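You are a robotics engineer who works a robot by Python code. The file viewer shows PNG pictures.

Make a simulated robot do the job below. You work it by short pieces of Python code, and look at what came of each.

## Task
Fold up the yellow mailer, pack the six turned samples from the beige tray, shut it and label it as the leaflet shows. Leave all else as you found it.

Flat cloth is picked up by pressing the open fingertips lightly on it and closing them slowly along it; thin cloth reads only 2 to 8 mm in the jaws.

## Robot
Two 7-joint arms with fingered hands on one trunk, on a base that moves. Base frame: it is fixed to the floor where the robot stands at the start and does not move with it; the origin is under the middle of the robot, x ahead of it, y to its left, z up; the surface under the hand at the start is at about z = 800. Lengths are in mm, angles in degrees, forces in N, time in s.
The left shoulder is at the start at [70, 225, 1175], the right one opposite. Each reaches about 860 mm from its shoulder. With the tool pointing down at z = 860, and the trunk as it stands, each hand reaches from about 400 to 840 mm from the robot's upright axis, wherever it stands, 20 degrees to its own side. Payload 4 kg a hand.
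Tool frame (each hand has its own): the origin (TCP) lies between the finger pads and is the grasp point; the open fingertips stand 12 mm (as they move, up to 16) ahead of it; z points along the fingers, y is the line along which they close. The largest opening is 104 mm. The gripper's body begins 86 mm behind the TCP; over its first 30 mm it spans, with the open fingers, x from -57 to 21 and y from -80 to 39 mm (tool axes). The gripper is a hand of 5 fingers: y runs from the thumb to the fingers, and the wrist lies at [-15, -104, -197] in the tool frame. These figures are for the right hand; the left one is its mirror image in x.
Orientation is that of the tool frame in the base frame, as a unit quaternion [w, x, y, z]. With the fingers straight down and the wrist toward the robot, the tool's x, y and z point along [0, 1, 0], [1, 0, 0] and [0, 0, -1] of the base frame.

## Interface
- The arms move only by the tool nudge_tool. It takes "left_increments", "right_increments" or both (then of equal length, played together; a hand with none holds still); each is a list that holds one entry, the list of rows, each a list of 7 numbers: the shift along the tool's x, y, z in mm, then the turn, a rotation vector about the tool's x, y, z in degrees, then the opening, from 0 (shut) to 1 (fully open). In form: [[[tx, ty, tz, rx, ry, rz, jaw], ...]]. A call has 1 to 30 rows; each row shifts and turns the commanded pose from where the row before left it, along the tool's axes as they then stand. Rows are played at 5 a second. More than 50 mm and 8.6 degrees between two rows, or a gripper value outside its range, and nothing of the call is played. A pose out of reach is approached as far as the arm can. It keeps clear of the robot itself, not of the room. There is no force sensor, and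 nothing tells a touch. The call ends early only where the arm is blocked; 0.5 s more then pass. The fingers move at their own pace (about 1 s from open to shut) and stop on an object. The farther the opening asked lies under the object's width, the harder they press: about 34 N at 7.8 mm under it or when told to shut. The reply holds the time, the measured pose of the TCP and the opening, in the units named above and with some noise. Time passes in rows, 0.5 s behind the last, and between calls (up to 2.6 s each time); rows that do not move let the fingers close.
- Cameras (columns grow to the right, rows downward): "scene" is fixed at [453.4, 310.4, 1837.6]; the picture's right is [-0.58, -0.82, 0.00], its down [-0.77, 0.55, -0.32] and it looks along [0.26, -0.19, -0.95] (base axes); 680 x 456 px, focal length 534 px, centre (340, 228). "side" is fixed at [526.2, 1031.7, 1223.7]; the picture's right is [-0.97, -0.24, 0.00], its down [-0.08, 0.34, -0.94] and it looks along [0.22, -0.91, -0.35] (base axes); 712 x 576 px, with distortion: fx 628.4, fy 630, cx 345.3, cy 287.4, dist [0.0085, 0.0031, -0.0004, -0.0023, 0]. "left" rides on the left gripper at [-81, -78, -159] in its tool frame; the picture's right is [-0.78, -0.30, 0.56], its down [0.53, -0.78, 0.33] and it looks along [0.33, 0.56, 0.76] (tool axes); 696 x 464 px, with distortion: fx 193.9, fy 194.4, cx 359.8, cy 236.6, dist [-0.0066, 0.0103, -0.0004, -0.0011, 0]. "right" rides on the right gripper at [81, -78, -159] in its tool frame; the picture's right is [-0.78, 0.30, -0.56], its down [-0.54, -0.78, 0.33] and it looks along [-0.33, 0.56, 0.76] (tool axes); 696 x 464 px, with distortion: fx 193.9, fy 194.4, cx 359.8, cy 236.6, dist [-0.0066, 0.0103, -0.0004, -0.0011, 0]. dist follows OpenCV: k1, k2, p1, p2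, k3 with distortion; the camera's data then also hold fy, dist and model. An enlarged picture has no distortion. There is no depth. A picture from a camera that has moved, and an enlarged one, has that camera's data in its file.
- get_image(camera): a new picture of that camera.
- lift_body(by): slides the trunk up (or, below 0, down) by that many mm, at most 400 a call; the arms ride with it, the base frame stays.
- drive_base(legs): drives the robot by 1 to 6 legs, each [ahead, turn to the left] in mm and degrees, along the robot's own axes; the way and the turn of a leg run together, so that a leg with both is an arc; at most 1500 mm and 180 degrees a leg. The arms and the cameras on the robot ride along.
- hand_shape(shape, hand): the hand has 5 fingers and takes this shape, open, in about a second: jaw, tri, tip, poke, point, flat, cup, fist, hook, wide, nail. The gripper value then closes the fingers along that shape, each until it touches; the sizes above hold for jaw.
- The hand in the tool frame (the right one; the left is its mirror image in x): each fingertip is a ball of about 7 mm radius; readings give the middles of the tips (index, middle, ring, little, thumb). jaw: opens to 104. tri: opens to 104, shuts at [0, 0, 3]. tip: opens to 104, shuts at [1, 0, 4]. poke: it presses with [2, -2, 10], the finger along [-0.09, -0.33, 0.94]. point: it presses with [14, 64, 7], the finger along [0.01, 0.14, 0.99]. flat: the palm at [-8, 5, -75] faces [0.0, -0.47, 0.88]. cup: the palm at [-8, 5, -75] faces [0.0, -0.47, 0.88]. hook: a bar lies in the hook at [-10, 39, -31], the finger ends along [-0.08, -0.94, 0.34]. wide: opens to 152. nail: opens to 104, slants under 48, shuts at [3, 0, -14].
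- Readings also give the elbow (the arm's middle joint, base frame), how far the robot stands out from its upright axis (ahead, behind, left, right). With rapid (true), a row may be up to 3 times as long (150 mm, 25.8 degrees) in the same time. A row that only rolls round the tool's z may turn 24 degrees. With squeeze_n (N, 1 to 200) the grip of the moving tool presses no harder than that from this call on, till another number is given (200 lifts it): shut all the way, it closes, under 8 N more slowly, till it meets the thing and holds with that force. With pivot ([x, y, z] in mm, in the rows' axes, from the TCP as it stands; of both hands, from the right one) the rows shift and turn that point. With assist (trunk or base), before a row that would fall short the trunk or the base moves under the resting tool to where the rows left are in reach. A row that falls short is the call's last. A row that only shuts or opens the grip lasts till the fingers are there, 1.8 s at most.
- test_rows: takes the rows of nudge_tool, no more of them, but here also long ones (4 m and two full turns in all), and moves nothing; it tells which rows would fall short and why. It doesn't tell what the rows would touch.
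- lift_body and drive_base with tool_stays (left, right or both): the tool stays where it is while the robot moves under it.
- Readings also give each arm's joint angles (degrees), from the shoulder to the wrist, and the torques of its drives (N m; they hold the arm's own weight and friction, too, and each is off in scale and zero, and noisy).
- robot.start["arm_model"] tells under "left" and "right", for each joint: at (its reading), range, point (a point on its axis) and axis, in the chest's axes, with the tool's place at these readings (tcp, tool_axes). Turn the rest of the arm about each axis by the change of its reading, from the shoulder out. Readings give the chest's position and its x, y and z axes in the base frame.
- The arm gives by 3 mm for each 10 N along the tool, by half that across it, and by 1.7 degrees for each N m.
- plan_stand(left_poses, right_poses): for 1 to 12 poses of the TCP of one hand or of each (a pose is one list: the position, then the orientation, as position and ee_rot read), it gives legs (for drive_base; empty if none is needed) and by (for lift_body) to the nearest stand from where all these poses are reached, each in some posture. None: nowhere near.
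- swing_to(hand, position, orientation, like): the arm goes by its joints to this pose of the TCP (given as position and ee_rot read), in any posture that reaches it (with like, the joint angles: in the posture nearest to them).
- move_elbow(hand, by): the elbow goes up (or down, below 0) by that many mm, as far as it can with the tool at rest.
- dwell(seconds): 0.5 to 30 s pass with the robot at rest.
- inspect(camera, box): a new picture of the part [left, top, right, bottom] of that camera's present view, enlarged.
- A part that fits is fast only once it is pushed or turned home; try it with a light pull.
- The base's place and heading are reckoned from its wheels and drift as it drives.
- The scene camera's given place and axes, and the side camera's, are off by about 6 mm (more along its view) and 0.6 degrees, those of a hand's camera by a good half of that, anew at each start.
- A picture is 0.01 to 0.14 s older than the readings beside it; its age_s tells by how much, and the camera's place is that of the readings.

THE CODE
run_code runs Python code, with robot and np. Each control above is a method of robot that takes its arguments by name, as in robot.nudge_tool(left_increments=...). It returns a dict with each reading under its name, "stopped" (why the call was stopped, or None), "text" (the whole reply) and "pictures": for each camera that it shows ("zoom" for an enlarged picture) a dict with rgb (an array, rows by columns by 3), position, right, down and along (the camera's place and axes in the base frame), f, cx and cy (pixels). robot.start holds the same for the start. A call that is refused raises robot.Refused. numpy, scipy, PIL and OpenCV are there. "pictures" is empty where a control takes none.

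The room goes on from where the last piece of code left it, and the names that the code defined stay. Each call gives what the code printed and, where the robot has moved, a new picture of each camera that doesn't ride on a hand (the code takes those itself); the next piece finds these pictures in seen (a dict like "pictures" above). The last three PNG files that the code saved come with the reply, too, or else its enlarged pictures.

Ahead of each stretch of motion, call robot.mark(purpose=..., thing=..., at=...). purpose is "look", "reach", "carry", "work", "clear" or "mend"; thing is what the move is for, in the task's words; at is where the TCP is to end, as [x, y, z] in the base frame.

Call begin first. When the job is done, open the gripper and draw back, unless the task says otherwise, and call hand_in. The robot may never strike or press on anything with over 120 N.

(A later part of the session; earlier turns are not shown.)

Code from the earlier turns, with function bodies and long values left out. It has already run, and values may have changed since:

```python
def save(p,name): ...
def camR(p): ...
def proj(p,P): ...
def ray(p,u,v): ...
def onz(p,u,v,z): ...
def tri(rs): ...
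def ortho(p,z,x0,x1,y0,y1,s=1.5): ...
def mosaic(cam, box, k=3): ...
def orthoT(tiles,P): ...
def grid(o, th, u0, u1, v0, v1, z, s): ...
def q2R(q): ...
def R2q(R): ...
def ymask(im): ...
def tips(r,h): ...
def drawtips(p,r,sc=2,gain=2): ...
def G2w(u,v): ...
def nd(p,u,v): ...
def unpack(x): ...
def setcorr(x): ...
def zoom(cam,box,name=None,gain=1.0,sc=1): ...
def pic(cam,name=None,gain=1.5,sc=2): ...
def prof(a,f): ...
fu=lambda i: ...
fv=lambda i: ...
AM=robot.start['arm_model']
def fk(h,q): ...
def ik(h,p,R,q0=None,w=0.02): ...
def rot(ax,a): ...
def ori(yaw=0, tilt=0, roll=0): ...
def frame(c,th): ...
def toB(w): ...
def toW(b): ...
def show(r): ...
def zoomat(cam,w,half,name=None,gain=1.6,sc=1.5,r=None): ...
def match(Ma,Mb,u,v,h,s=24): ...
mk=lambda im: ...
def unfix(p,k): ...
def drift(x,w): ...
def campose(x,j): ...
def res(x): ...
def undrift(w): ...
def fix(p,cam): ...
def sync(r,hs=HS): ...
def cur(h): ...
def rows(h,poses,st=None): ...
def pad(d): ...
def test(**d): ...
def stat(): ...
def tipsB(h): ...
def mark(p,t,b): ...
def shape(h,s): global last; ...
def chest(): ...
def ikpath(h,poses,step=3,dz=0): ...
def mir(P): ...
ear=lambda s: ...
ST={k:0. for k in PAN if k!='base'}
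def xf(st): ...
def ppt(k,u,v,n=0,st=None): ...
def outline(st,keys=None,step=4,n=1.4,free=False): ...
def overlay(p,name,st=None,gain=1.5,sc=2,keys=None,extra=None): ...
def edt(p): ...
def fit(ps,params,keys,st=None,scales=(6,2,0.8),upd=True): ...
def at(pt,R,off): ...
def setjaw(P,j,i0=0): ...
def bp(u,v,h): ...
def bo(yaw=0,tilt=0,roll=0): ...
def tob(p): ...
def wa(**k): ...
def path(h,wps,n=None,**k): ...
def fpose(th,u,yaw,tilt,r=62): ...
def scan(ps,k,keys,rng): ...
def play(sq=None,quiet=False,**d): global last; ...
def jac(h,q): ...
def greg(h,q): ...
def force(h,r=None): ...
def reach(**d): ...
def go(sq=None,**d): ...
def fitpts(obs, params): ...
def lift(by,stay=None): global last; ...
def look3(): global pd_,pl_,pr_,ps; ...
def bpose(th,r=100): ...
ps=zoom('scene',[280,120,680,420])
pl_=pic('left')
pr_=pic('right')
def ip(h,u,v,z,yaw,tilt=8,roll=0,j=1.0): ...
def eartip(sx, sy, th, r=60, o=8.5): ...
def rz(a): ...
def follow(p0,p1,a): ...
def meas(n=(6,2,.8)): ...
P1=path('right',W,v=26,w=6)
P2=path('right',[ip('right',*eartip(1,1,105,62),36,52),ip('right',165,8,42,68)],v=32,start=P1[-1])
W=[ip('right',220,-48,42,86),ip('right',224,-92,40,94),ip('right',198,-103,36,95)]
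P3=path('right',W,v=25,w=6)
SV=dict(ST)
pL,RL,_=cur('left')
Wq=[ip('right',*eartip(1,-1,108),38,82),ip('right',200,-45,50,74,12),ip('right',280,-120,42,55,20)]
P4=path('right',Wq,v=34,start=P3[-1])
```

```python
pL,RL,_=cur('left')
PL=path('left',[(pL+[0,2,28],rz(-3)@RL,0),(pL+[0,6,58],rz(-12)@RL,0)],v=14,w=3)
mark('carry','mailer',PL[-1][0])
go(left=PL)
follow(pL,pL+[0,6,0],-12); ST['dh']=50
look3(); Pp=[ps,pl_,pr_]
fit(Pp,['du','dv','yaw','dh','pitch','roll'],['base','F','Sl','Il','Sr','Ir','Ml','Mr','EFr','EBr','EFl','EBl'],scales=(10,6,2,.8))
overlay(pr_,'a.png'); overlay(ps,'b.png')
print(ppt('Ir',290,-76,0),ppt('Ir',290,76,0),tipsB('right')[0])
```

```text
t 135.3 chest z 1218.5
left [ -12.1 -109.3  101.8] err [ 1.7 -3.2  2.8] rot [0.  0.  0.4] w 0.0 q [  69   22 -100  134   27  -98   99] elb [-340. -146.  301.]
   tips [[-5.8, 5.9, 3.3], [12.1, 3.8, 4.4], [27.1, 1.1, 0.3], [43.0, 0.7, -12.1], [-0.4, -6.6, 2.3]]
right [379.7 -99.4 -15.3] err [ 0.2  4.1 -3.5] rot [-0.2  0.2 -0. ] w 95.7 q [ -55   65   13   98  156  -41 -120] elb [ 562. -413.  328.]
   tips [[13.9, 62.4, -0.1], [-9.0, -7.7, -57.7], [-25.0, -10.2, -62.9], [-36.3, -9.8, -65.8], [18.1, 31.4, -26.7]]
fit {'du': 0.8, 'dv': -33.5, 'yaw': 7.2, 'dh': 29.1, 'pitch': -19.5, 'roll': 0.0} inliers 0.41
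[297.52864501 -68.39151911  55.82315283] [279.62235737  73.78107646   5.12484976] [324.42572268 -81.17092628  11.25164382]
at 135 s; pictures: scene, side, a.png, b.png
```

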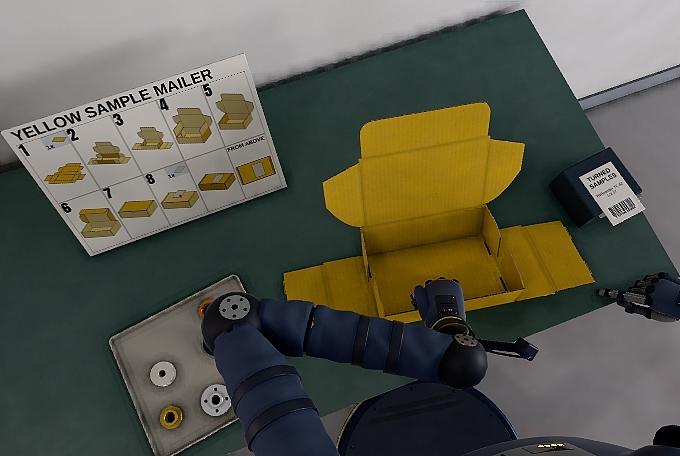

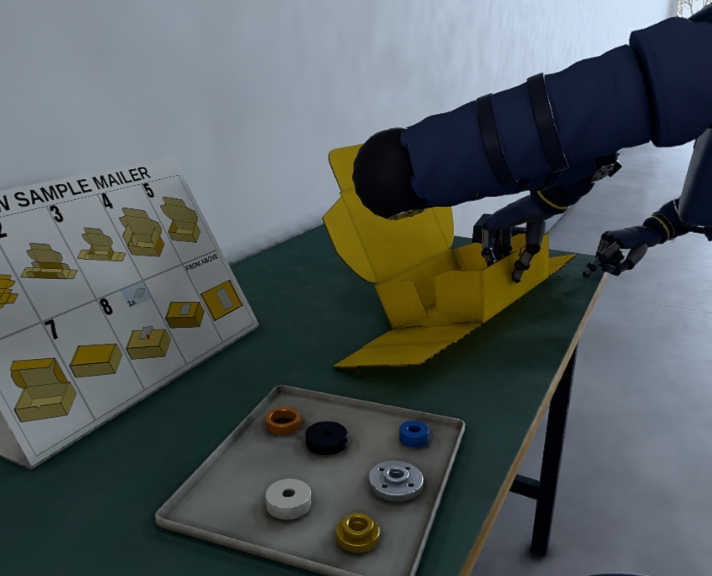

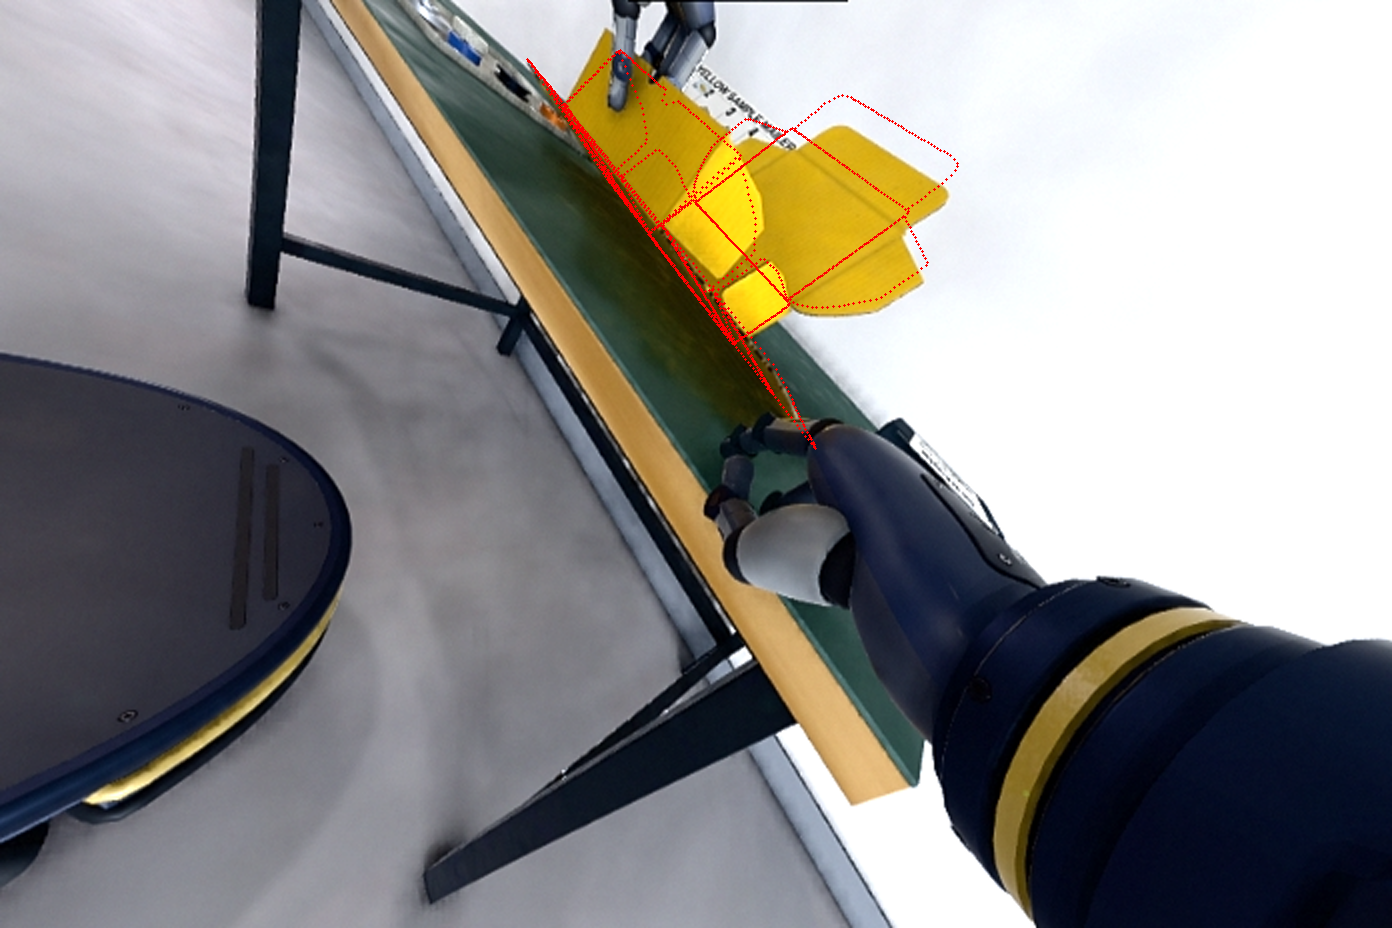

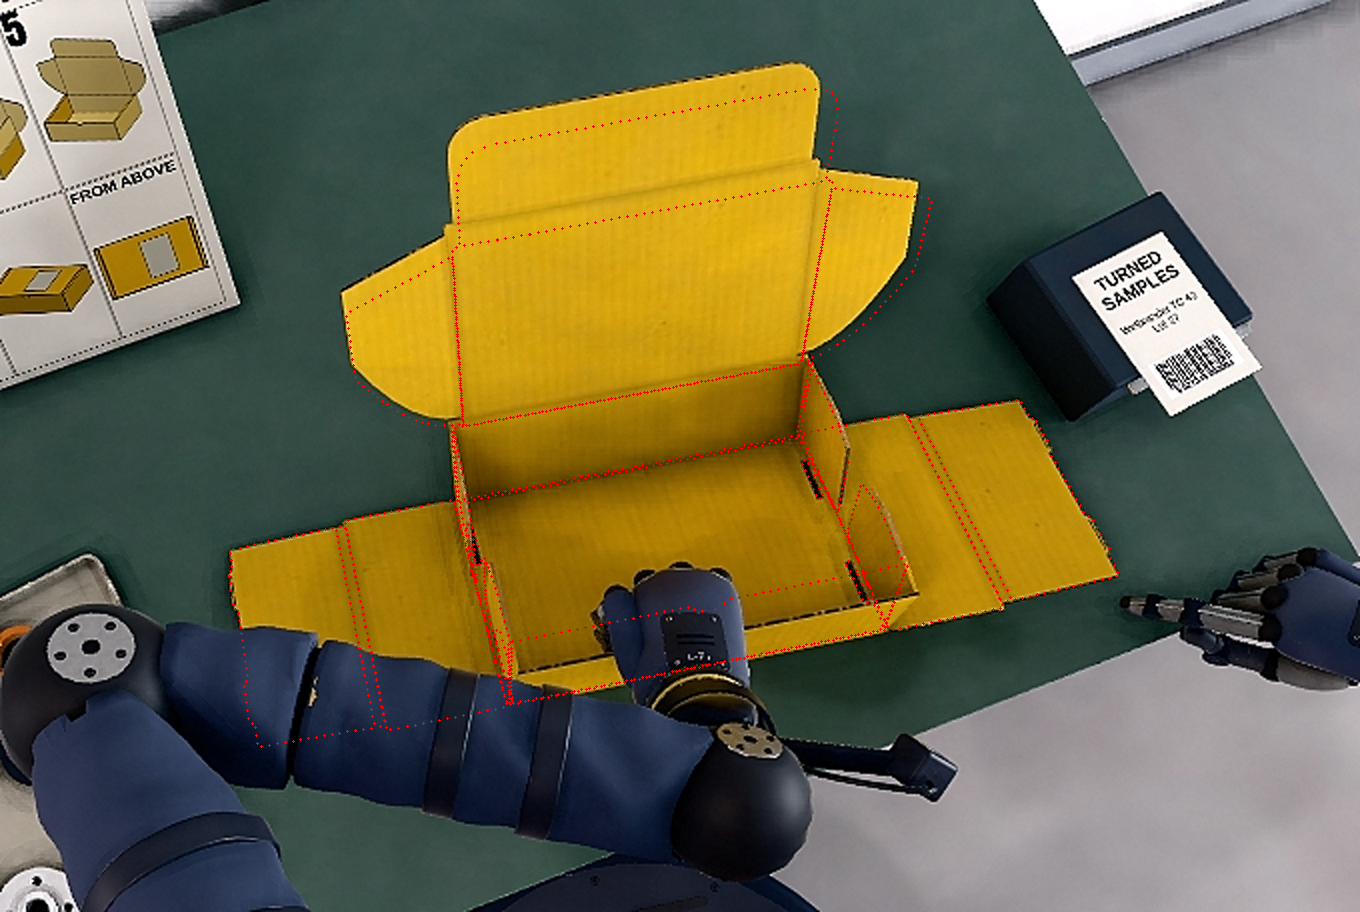

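```python
ST.update(dh=0,pitch=0,roll=0,du=0.3,dv=-28.5)
def chain(t1,t2,d=50,o=8.5,t3=None):
    t3=t2 if t3 is None else t3
    a,b,c=np.radians([t1,t1+t2,t1+t2+t3])
    return 128+79*np.cos(a)+7*np.cos(b)+d*np.cos(c)+o*np.sin(c), 1.4+79*np.sin(a)+7*np.sin(b)+d*np.sin(c)-o*np.cos(c)
def raise_path(h,start=None):
    s=1 if h=='right' else -1; W=[]
    for t1,t2,v,yw,tl in [(22,8,-42,60,24),(38,14,-38,68,21),(55,16,-34,76,18),(72,16,-30,83,15),(90,19,-26,88,12)]:
        u,z=chain(t1,t2); W.append(ip(h,s*u,v,z,s*yw,tl))
    return path(h,W,v=24,w=6,start=start)
PU=path('right',[ip('right',290,-72,17,51,25),ip('right',262,-48,19,53,25)],v=26)
PU2=path('right',[ip('right',258,-46,30,55,25)],n=5,start=PU[-1])
PRz=raise_path('right',PU2[-1])
print(reach(right=PU+PU2+PRz)); print(np.array(AM['right']['range']))
ikpath('right',PU+PU2+PRz)
pL,RL,_=cur('left')
PD=path('left',[(pL+[0,0,-60],RL,0)],n=5)
mark('reach','right side panel of the mailer',PU[-1][0])
go(right=PU)
mark('carry','mailer',PD[-1][0])
go(left=PD,right=PU2)
print(force('left'))
look3(); Pp=[ps,pl_,pr_]
fit(Pp,['du','dv','yaw'],['base','F','Sl','Il','Ml','EBr','EBl'],scales=(6,2,.8))
ST.update(Sr=14,Mr=5,Ir=5)
fit(Pp,['Sr','Ir'],['Sr','Ir','Mr'],scales=(6,2,.8))
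fit(Pp,['F','EFr','EFl'],['F','EFl','EFr'],scales=(3,0.8))
fit(Pp,['B','L','T','Wl','Wr'],['EBr','L','T','Wl','Wr'],scales=(8,3,0.8))
overlay(pr_,'a.png'); overlay(ps,'b.png')
```

```text
True
[[ -66.  170.]
 [ -23.  147.]
 [-147.  147.]
 [   2.  144.]
 [-164.  164.]
 [-115.  115.]
 [-172.  172.]]
0 [ -54   65   12  100  155  -39 -118] 0.0 elb [ 564. -411.  325.]
3 [ -38   65    1  102  144  -35 -106] 0.0 elb [ 558. -383.  297.]
6 [ -38   66    1  102  143  -36 -105] 0.0 elb [ 560. -379.  301.]
9 [ -37   68    2  103  143  -37 -103] 0.0 elb [ 564. -370.  311.]
12 [-29  76   1 109 135 -42 -90] 0.0 elb [ 572. -332.  342.]
15 [ -1  69 -13 112 114 -58 -69] 0.0 elb [ 552. -296.  294.]
18 [ 18  56 -24 113 100 -71 -57] 0.0 elb [ 507. -242.  242.]
19 [ 20  54 -26 112  98 -72 -56] 0.0 elb [ 498. -233.  236.]
t 136.5 chest z 1220.6
left [ -12.3 -109.1  102. ] err [ 1.5 -3.   3. ] rot [0.1 0.1 0.4] w 0.0 q [  68   22 -101  134   26  -98   99] elb [-338. -142.  302.]
   tips [[-5.3, 5.7, 3.2], [9.0, 3.5, 3.4], [26.0, 1.3, 0.0], [43.0, 0.7, -12.1], [-0.4, -6.6, 2.3]]
right [322.6 -56.4 -11.2] err [-1.4  3.4 -1.4] rot [-0.3  0.2  0.5] w 95.7 q [ -36   64    0  101  142  -36 -105] elb [ 556. -383.  292.]
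   tips [[13.9, 62.4, -0.1], [-9.0, -7.7, -57.7], [-25.0, -10.2, -62.9], [-36.3, -9.8, -65.8], [18.1, 31.4, -26.7]]
t 138.0 chest z 1220.2
left [ -12.7 -109.    45.9] err [ 1.1 -2.9  6.9] rot [ 0.4 -0.1  0.4] w 0.0 q [  64   22 -107  128   18  -92  100] elb [-337. -155.  280.]
   tips [[-5.3, 5.7, 3.2], [9.0, 3.5, 3.4], [25.9, -0.9, -1.7], [43.0, 0.7, -12.1], [0.6, -7.5, 2.4]]
right [ 3.202e+02 -5.640e+01 -1.000e-01] err [-0.1 -0.1 -1.3] rot [0.1 0.4 0.1] w 95.7 q [ -36   63    3  102  138  -39 -101] elb [ 554. -384.  287.]
   tips [[13.7, 62.3, -0.3], [-9.0, -7.7, -57.7], [-25.0, -10.2, -62.9], [-36.3, -9.8, -65.8], [18.1, 31.4, -26.7]]
[ 1.3 -3.5 -6.2]
fit {'du': -3.7, 'dv': -26.7, 'yaw': 8.5} inliers 0.43
fit {'Sr': 16.0, 'Ir': 7.5} inliers 0.38
fit {'F': 90.5, 'EFr': 89.7, 'EFl': 89.7} inliers 0.45
fit {'B': 77.2, 'L': 2.6, 'T': 33.6, 'Wl': 5.5, 'Wr': -2.2} inliers 0.47
at 138 s; pictures: scene, side, a.png, b.png
```

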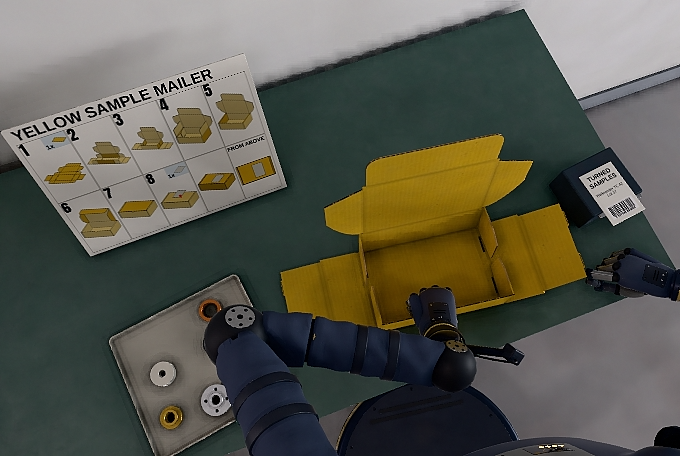

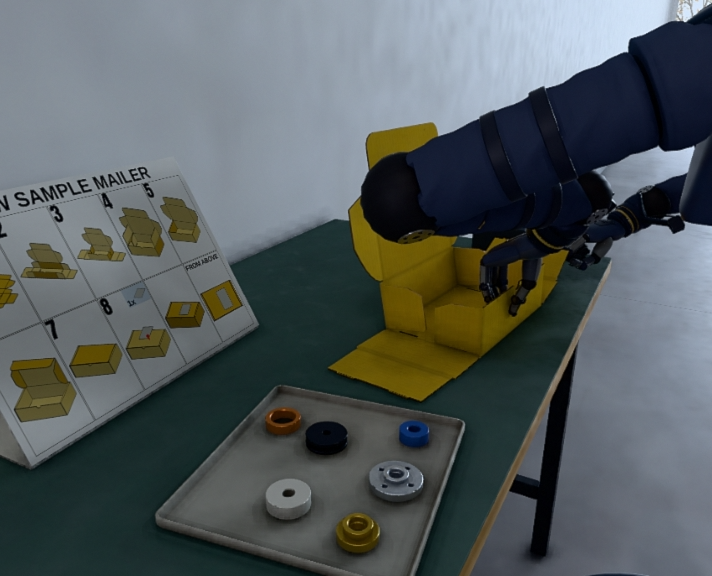

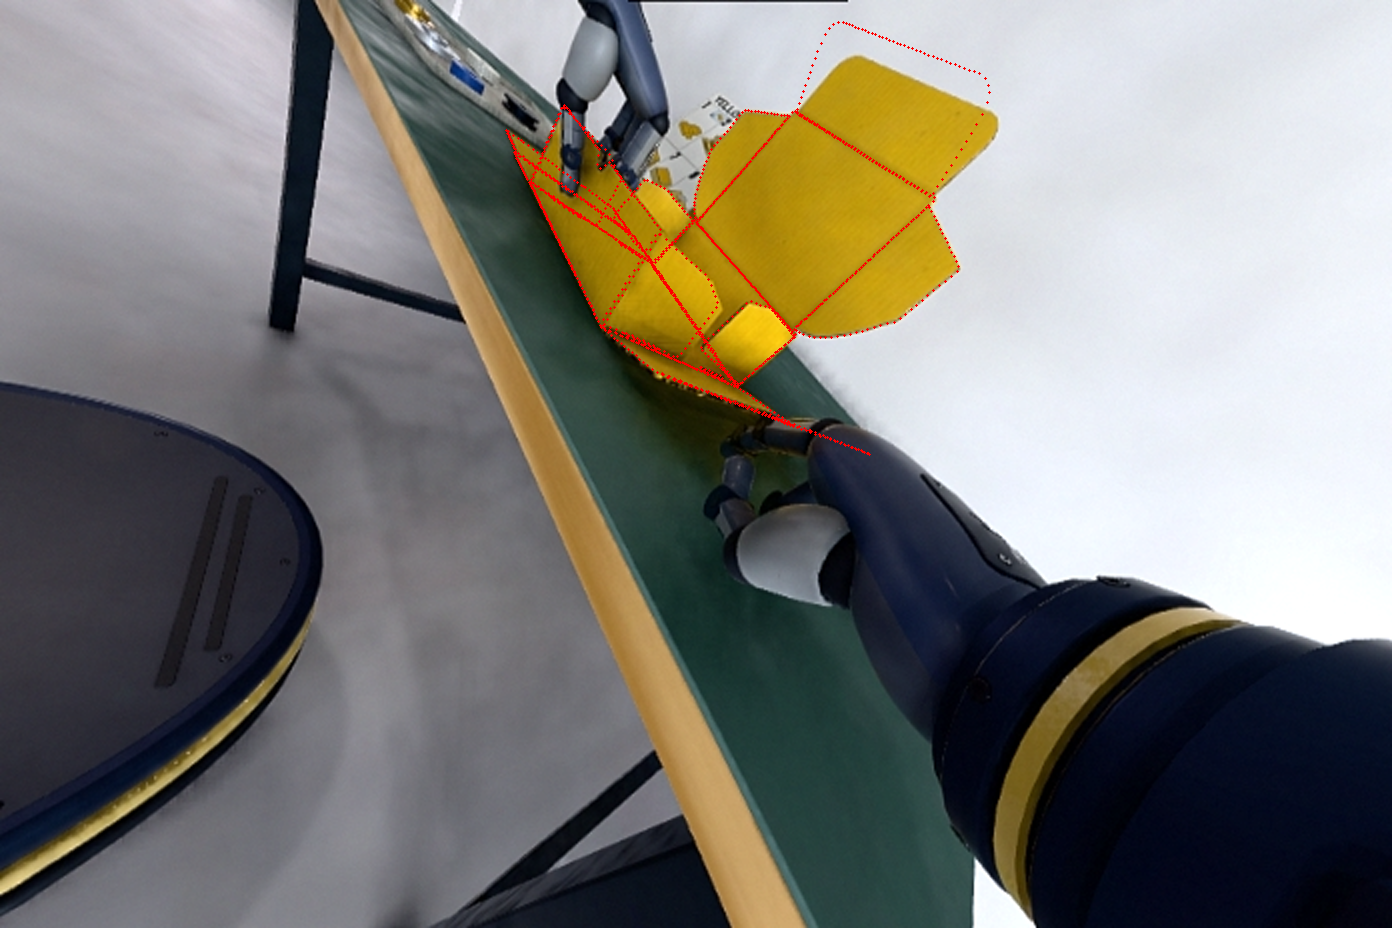

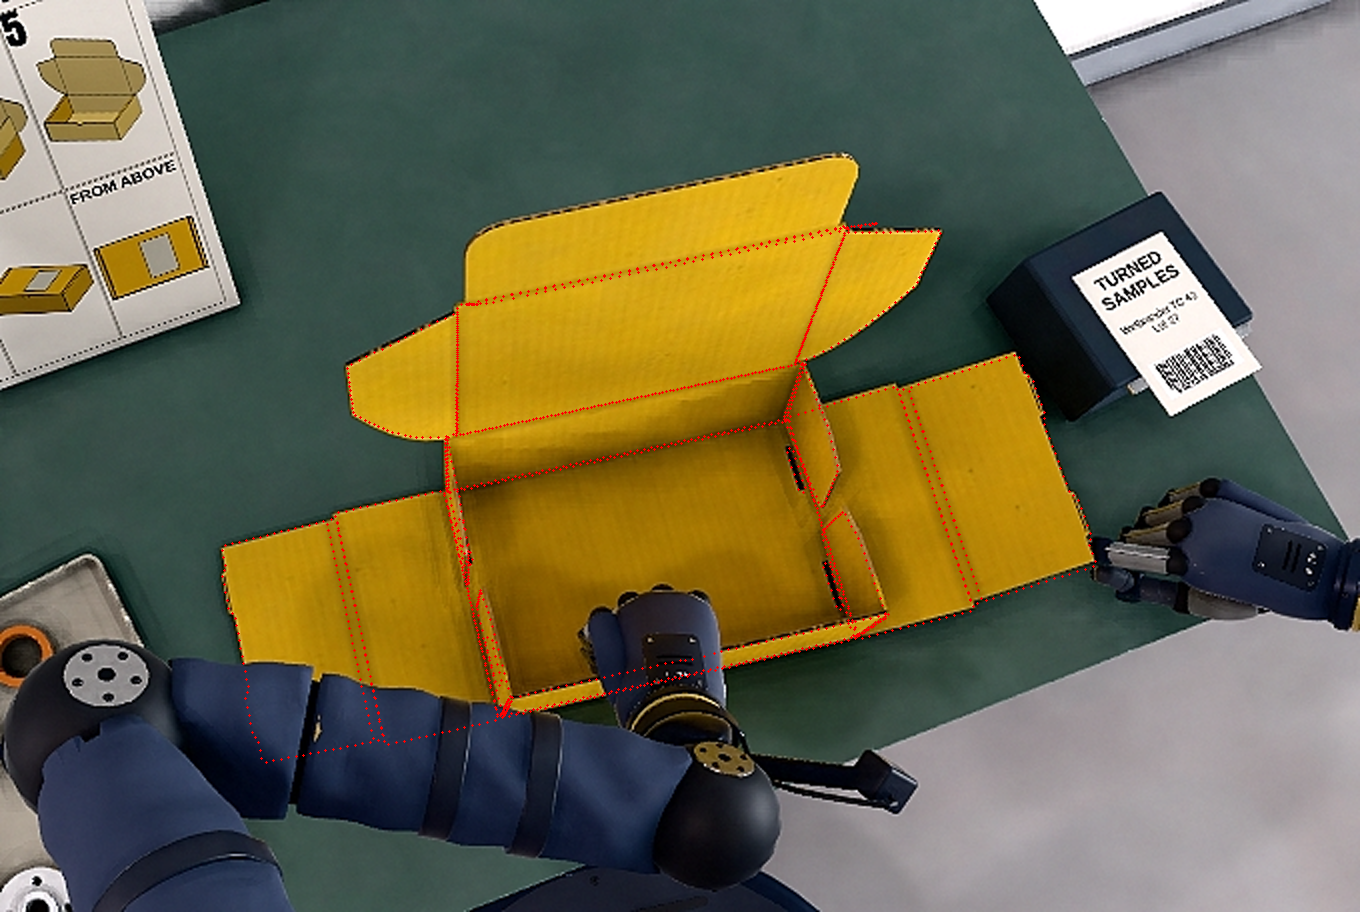

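```python
ST['T']=-1
PRz=raise_path('right')
mark('work','right side wall of the mailer',PRz[-1][0])
go(right=PRz)
print(force('left'),force('right'))
look3(); Pp=[ps,pl_,pr_]
fit(Pp,['du','dv','yaw'],['base','F','Sl','Il','Ml','EBl'],scales=(6,2,.8))
ST.update(Sr=88,Mr=18,Ir=18)
fit(Pp,['Sr','Mr','Ir'],['Sr','Ir','Mr'],scales=(6,2,.8))
overlay(pr_,'a.png'); overlay(ps,'b.png'); overlay(pl_,'c.png')
```

```text
t 140.6 chest z 1222.2
left [ -12.7 -109.1   45.8] err [ 1.2 -2.9  6.8] rot [0.3 0.1 0.4] w 0.0 q [  64   22 -107  128   17  -92  100] elb [-336. -157.  278.]
   tips [[-5.3, 5.7, 3.2], [9.0, 3.5, 3.4], [26.7, 0.0, -1.1], [43.0, 0.7, -12.1], [-0.3, -7.9, 2.6]]
right [163.8 -15.7 115.8] err [ 1.9  0.3 -0.9] rot [ 0.2 -0.2  0.5] w 95.7 q [ 26  56 -34 110 101 -69 -59] elb [ 502. -217.  259.]
   tips [[13.7, 61.5, 0.1], [-9.0, -7.7, -57.7], [-25.0, -10.2, -62.9], [-36.3, -9.8, -65.8], [18.1, 31.4, -26.7]]
[ 1.6 -3.  -6.6] [-1.8  0.  -0.9]
fit {'du': -3.6, 'dv': -26.6, 'yaw': 8.5} inliers 0.49
fit {'Sr': 88.5, 'Mr': 30.5, 'Ir': 4.0} inliers 0.45
at 141 s; pictures: scene, side, a.png, b.png, c.png
```

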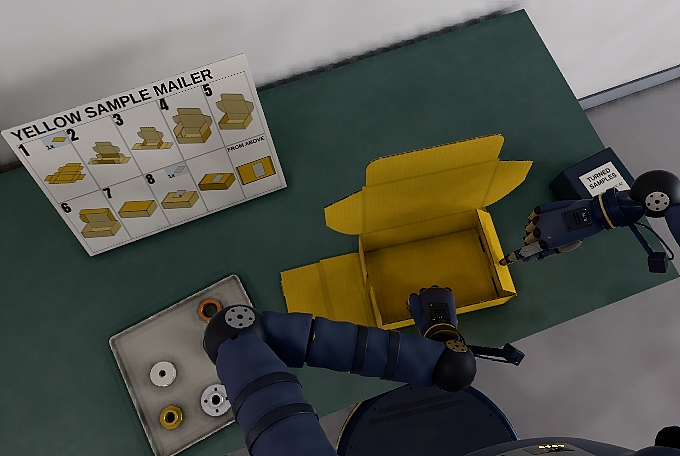

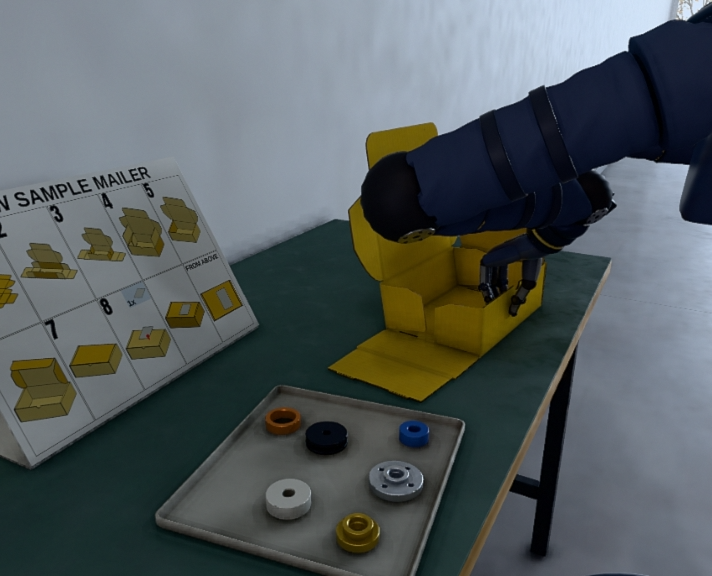

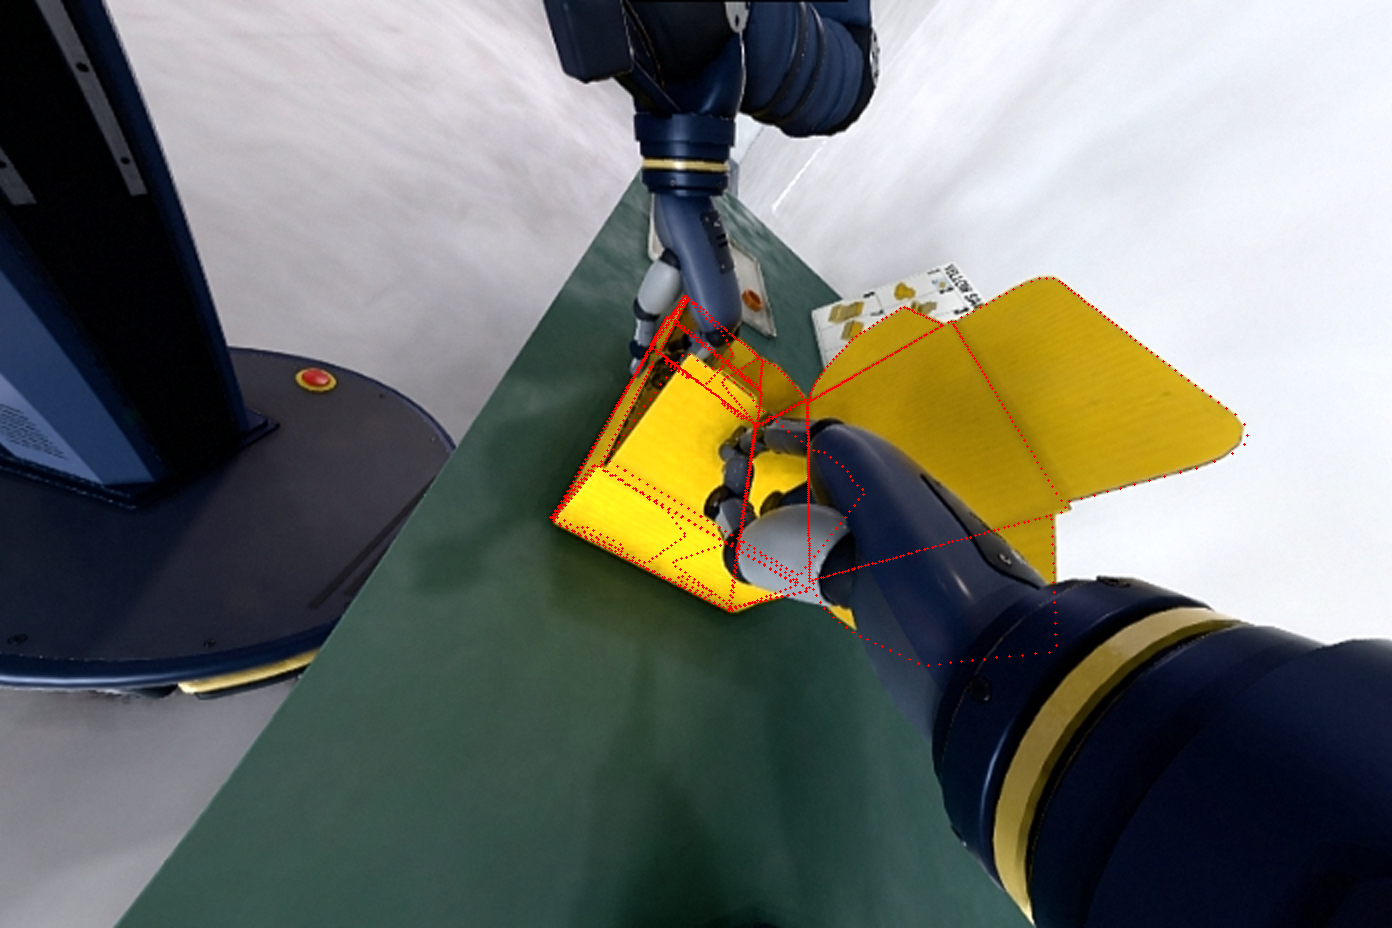

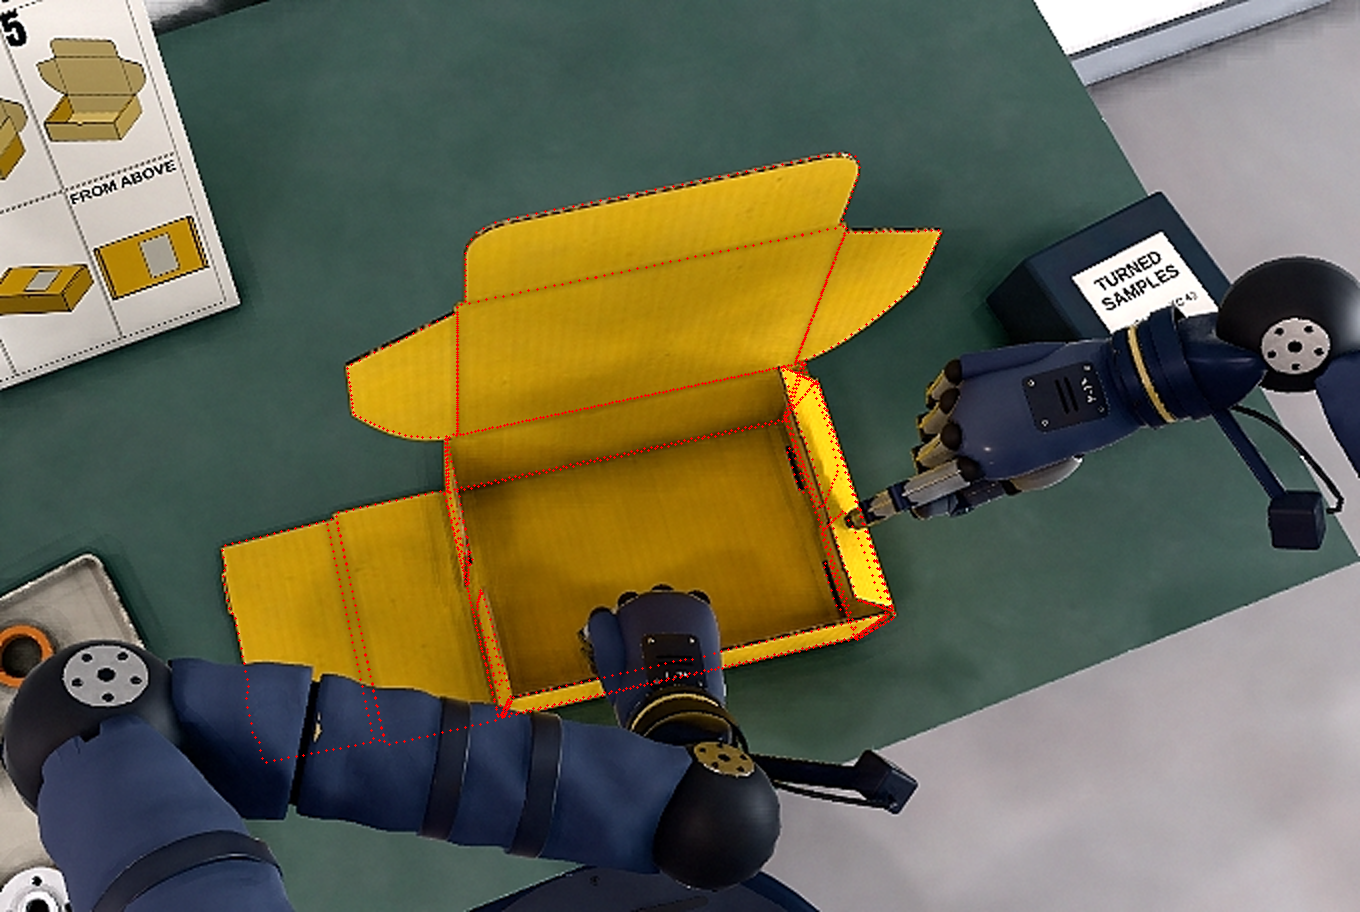

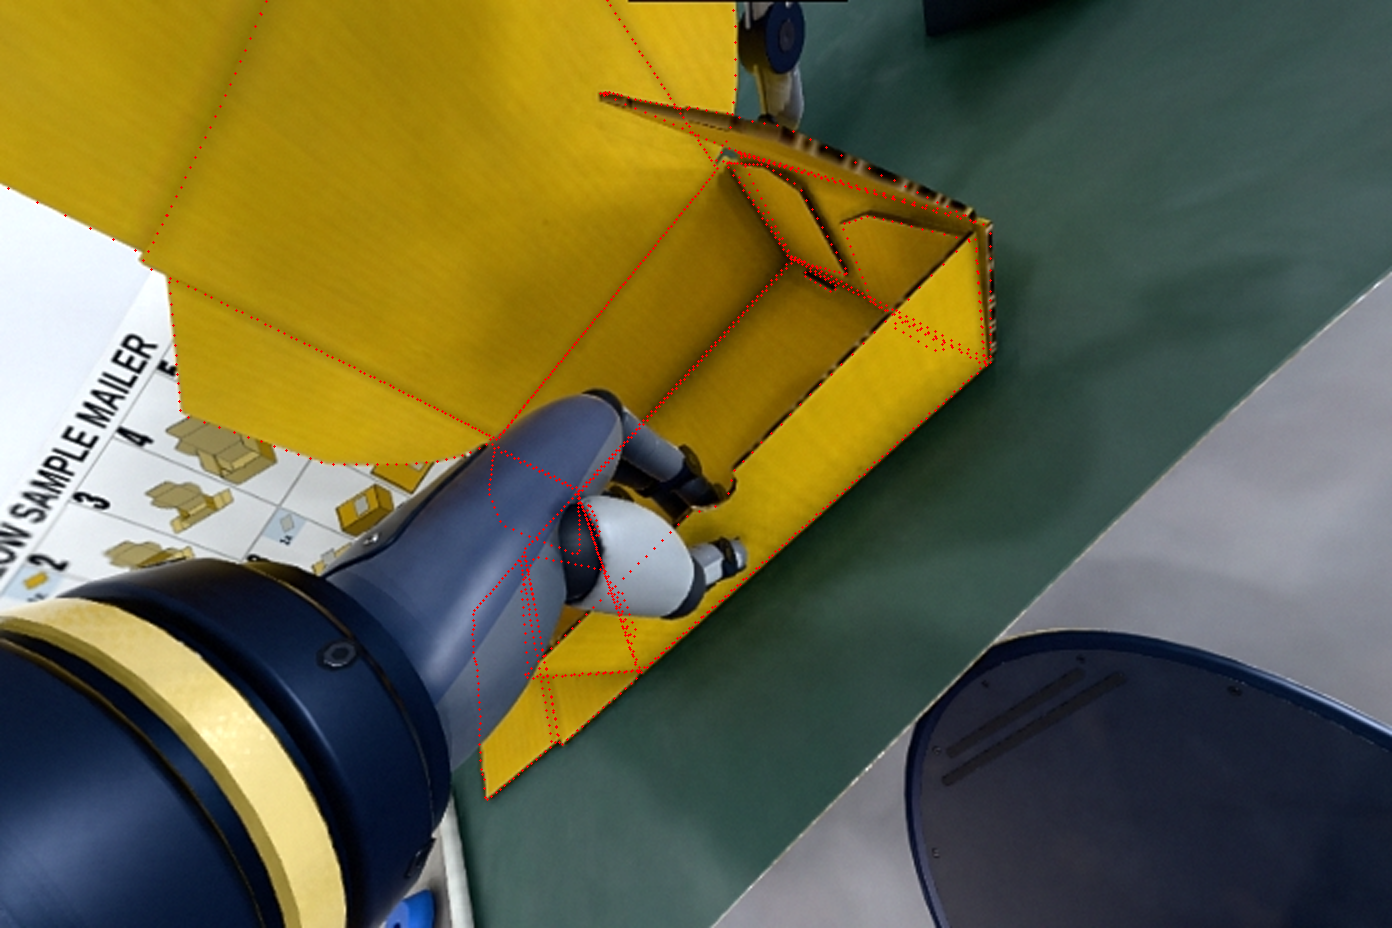

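```python
def jp(h,u,z,tilt,j,v=-10,yaw=90):
    s=1 if h=='right' else -1; R=bo(s*yaw,tilt); return (at(bp(s*u,v,z),R,[0,7+52*j,3.5]),R,j)
J=.58
P5=setjaw(path('right',[jp('right',100,128,18,J),jp('right',80,110,24,J),jp('right',72,93,24,J),jp('right',69,72,18,J),jp('right',66.5,52,8,J)],v=16,w=5),J)
print(len(P5),reach(right=P5))
mark('work','inner panel of the right side wall',P5[-1][0])
shape('right','jaw')
go(right=P5,sq=200)
print(force('left'),force('right')); print(tob(tipsB('right')))
look3(); Pp=[ps,pl_,pr_]
fit(Pp,['du','dv','yaw'],['base','F','Sl','Il','Ml','EBl'],scales=(6,2,.8))
ST.update(Sr=88,Mr=75,Ir=52)
fit(Pp,['Sr','Mr','Ir'],['Sr','Ir','Mr'],scales=(6,2,.8))
overlay(pr_,'a.png'); overlay(ps,'b.png'); zoom('left',[300,30,560,230],'c.png',1.6,1.5)
```

```text
10 True
t 144.4 chest z 1219.6
left [ -12.6 -109.4   45.8] err [ 1.2 -3.3  6.8] rot [ 0.3 -0.   0.2] w 0.0 q [  64   22 -107  129   18  -92  100] elb [-341. -156.  279.]
   tips [[-5.3, 5.7, 3.2], [9.6, 2.3, 3.6], [26.7, 0.0, -1.1], [43.0, 0.7, -12.1], [-0.3, -7.9, 2.6]]
right [101.3 -20.7  51. ] err [0.8 0.4 0.7] rot [0.1 0.1 0.2] w 60.8 q [ 29  46 -45 106  88 -66 -54] elb [ 456. -193.  218.]
   tips [[5.8, 36.9, 3.9], [-11.2, 37.6, 3.8], [-28.3, 37.7, -0.6], [-42.6, 39.6, -13.1], [0.1, -37.6, 3.1]]
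[ 0.6 -3.2 -5.6] [ 1.   0.2 -2.7]
[[ 67.56884463 -15.6282287   52.3275994 ]
 [ 66.83616782   1.36923927  52.54956149]
 [ 67.30282434  18.46451748  56.94429637]
 [ 67.1371292   32.74592605  69.60778382]
 [141.4204836   -9.68082861  42.63513569]]
fit {'du': -3.2, 'dv': -26.9, 'yaw': 8.4} inliers 0.44
fit {'Sr': 87.9, 'Mr': 81.5, 'Ir': 42.7} inliers 0.35
at 144 s; pictures: scene, side, a.png, b.png, c.png
```

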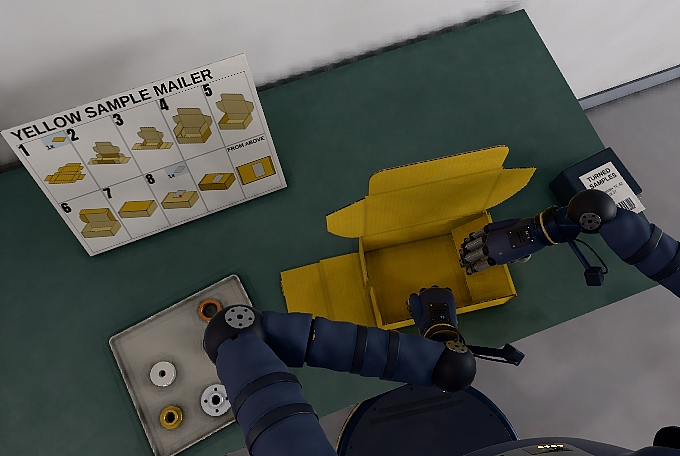

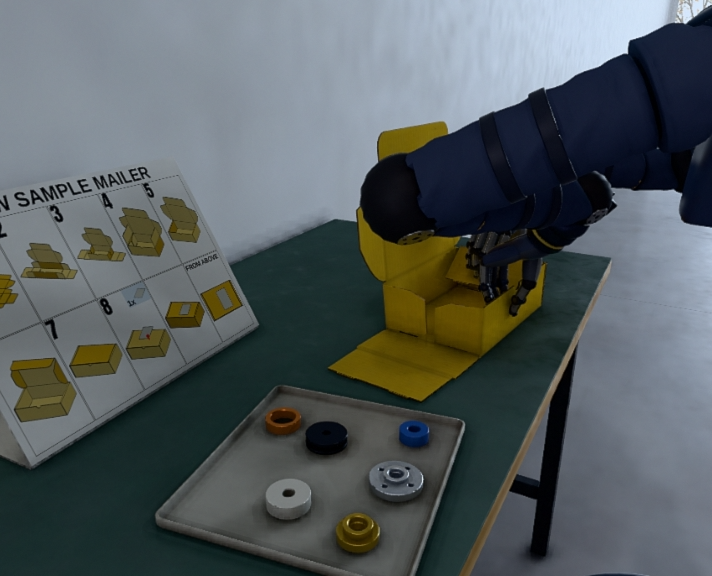

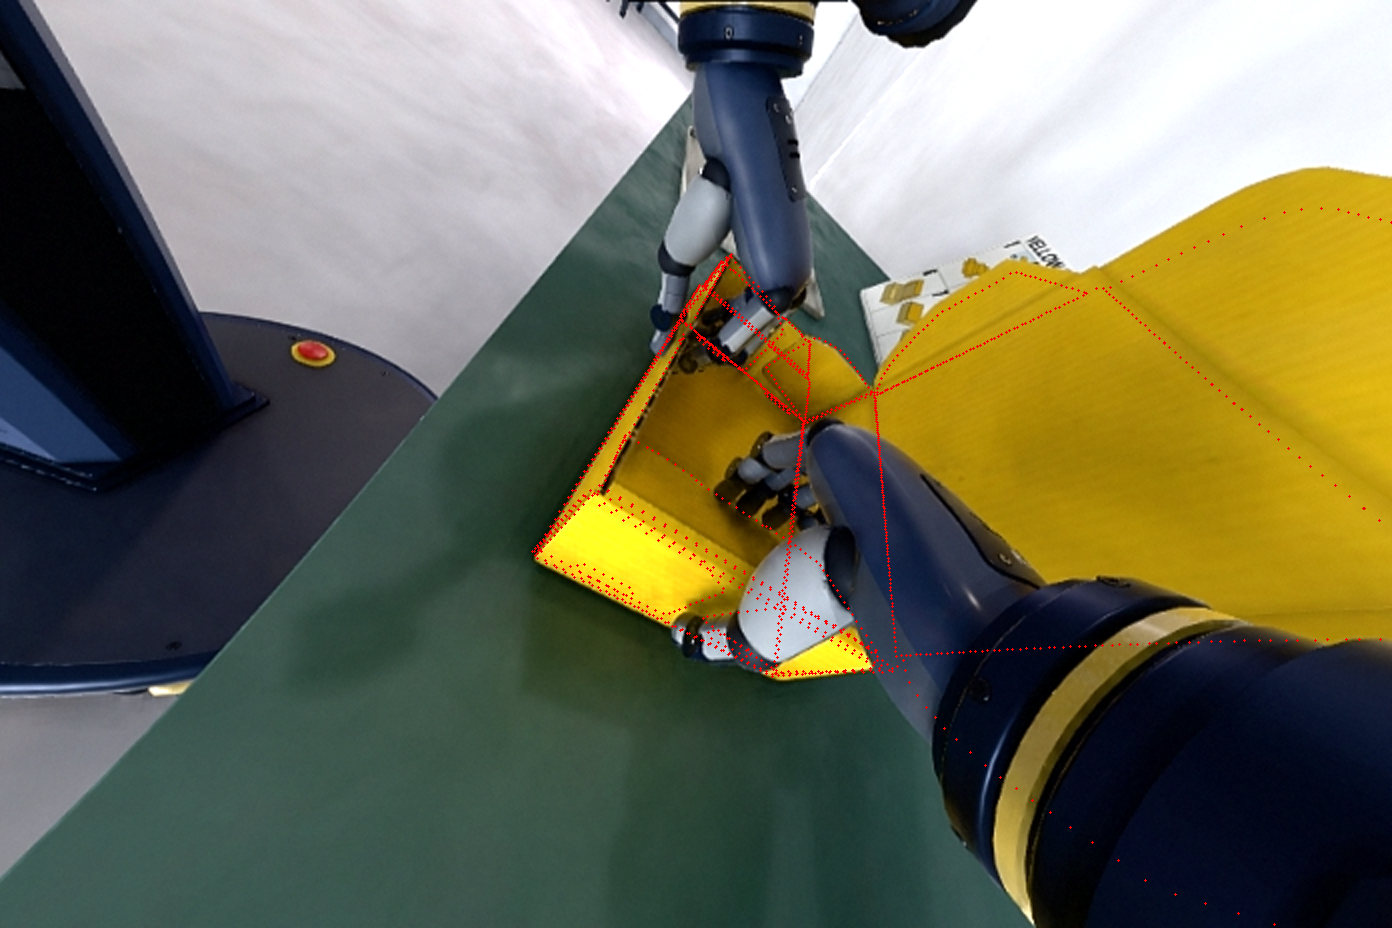

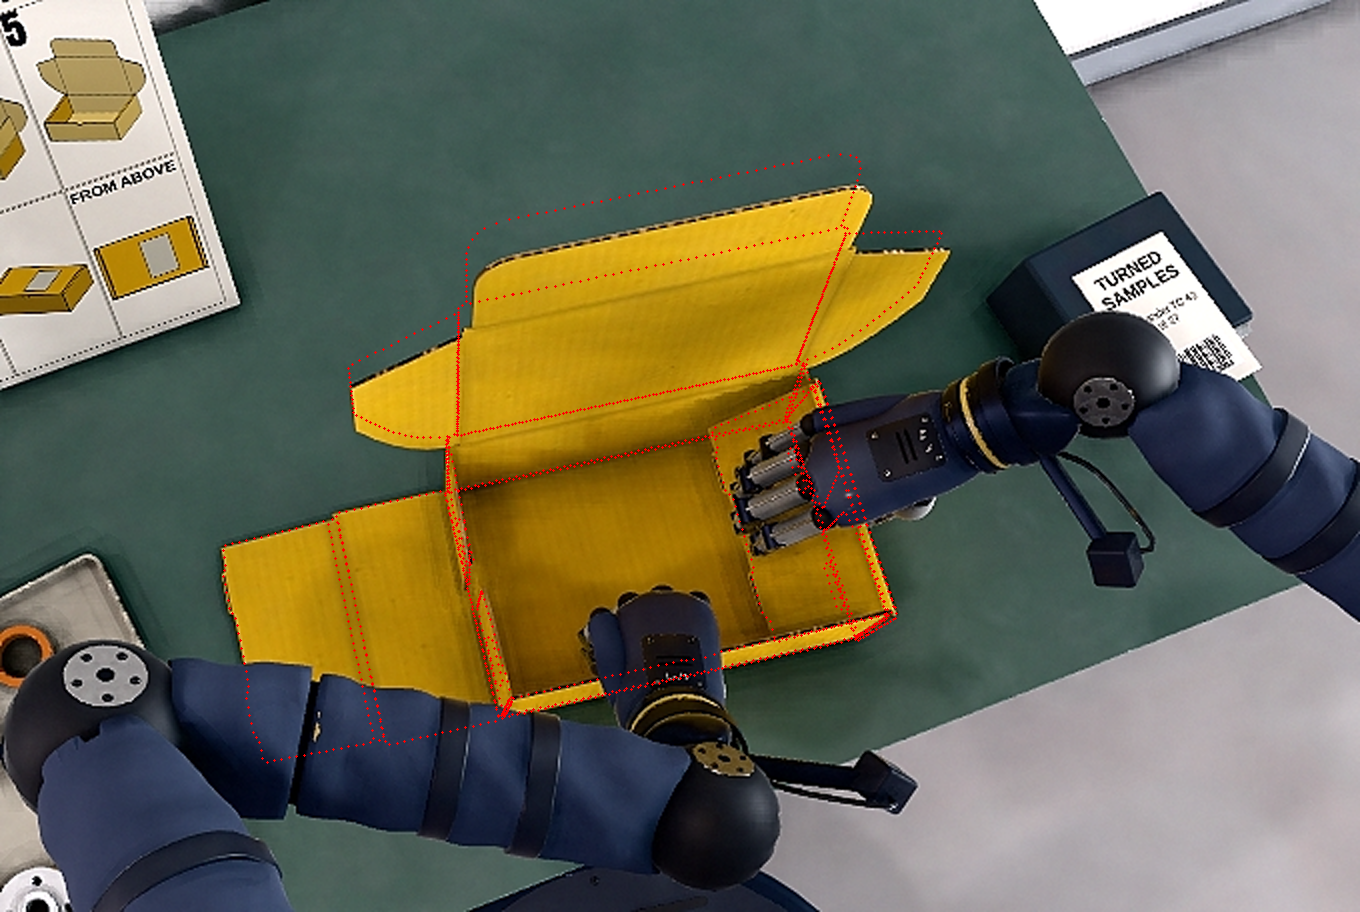

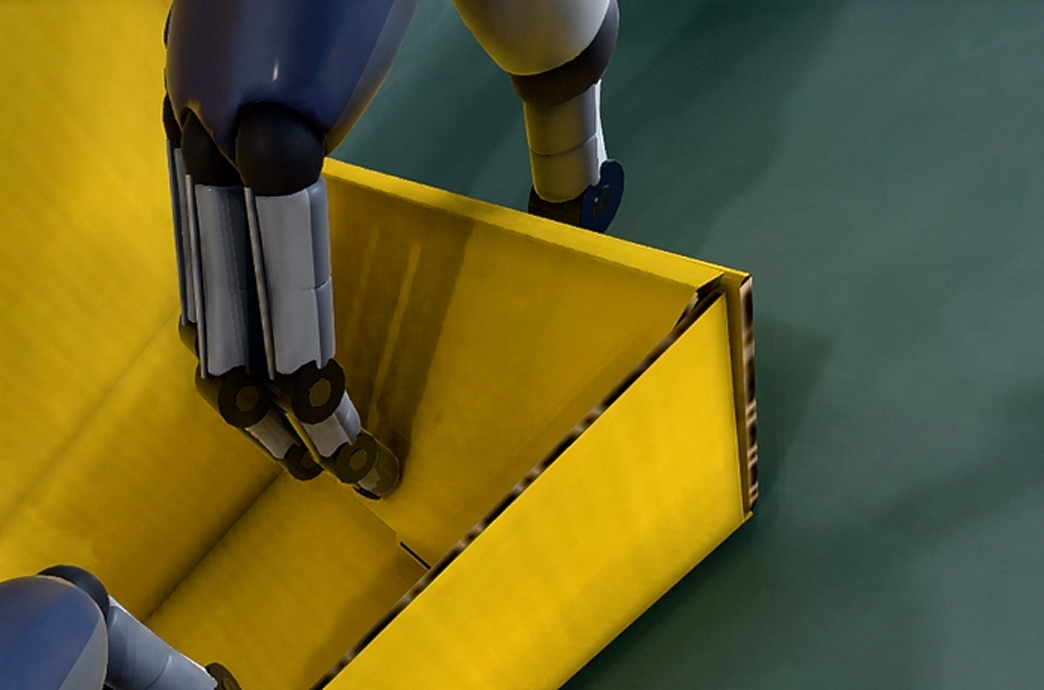

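```python
P6=[(bp(111,-10,47),bo(91,6),.58),(bp(118,-10,43),bo(92,4),.36),(bp(123,-10,40),bo(93,2),.36),(bp(124.5,-10,38),bo(94,0),.2),(bp(124.5,-10,38),bo(94,0),0)]
go(right=P6,sq=22)
print(force('left'),force('right')); print(tob(tipsB('right')))
look3(); Pp=[ps,pl_,pr_]
fit(Pp,['du','dv','yaw'],['base','F','Sl','Il','Ml','EBl'],scales=(6,2,.8))
ST.update(Sr=90,Mr=90,Ir=90)
fit(Pp,['B','L','T','Wl','Wr'],['L','T','Wl','Wr'],scales=(8,3,0.8))
overlay(pr_,'a.png'); zoomat('scene',toW(bp(110,0,30)),120,'b.png',2,2); zoom('left',[340,50,540,210],'c.png',1.8,1.8)
```

```text
t 148.3 chest z 1218.8
left [ -13.2 -109.5   46.5] err [ 0.6 -3.4  7.5] rot [0.3 0.1 0.2] w 0.0 q [  64   22 -107  129   18  -92  100] elb [-341. -156.  279.]
   tips [[-6.0, 6.6, 2.4], [9.6, 2.3, 3.6], [26.7, 0.0, -1.1], [43.0, 0.7, -12.1], [-1.1, -5.8, 3.5]]
right [121.8 -19.1  37.5] err [ 0.3 -0.5 -0.5] rot [-0.   0.1  0.3] w 18.8 q [ 33  46 -48 106  83 -71 -55] elb [ 457. -184.  223.]
   tips [[5.8, 15.8, 4.2], [-11.2, 14.9, 2.6], [-28.3, 21.6, 0.1], [-43.5, 14.4, -12.3], [0.0, -10.0, 0.1]]
[ 0.9 -2.1 -7. ] [-2.5  0.2  1.6]
[[109.44075427 -17.46598601  33.33310086]
 [109.07367461  -0.44543506  34.92561402]
 [101.12205859  16.10855097  37.43307268]
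 [107.19261035  31.80909938  49.81375041]
 [134.74432913  -9.75629268  37.3802885 ]]
fit {'du': -1.8, 'dv': -27.3, 'yaw': 8.0} inliers 0.44
fit {'B': 309.1, 'L': -346.3, 'T': 148.5, 'Wl': -121.0, 'Wr': -885.3} inliers 0.16
at 148 s; pictures: scene, side, a.png, b.png, c.png
```

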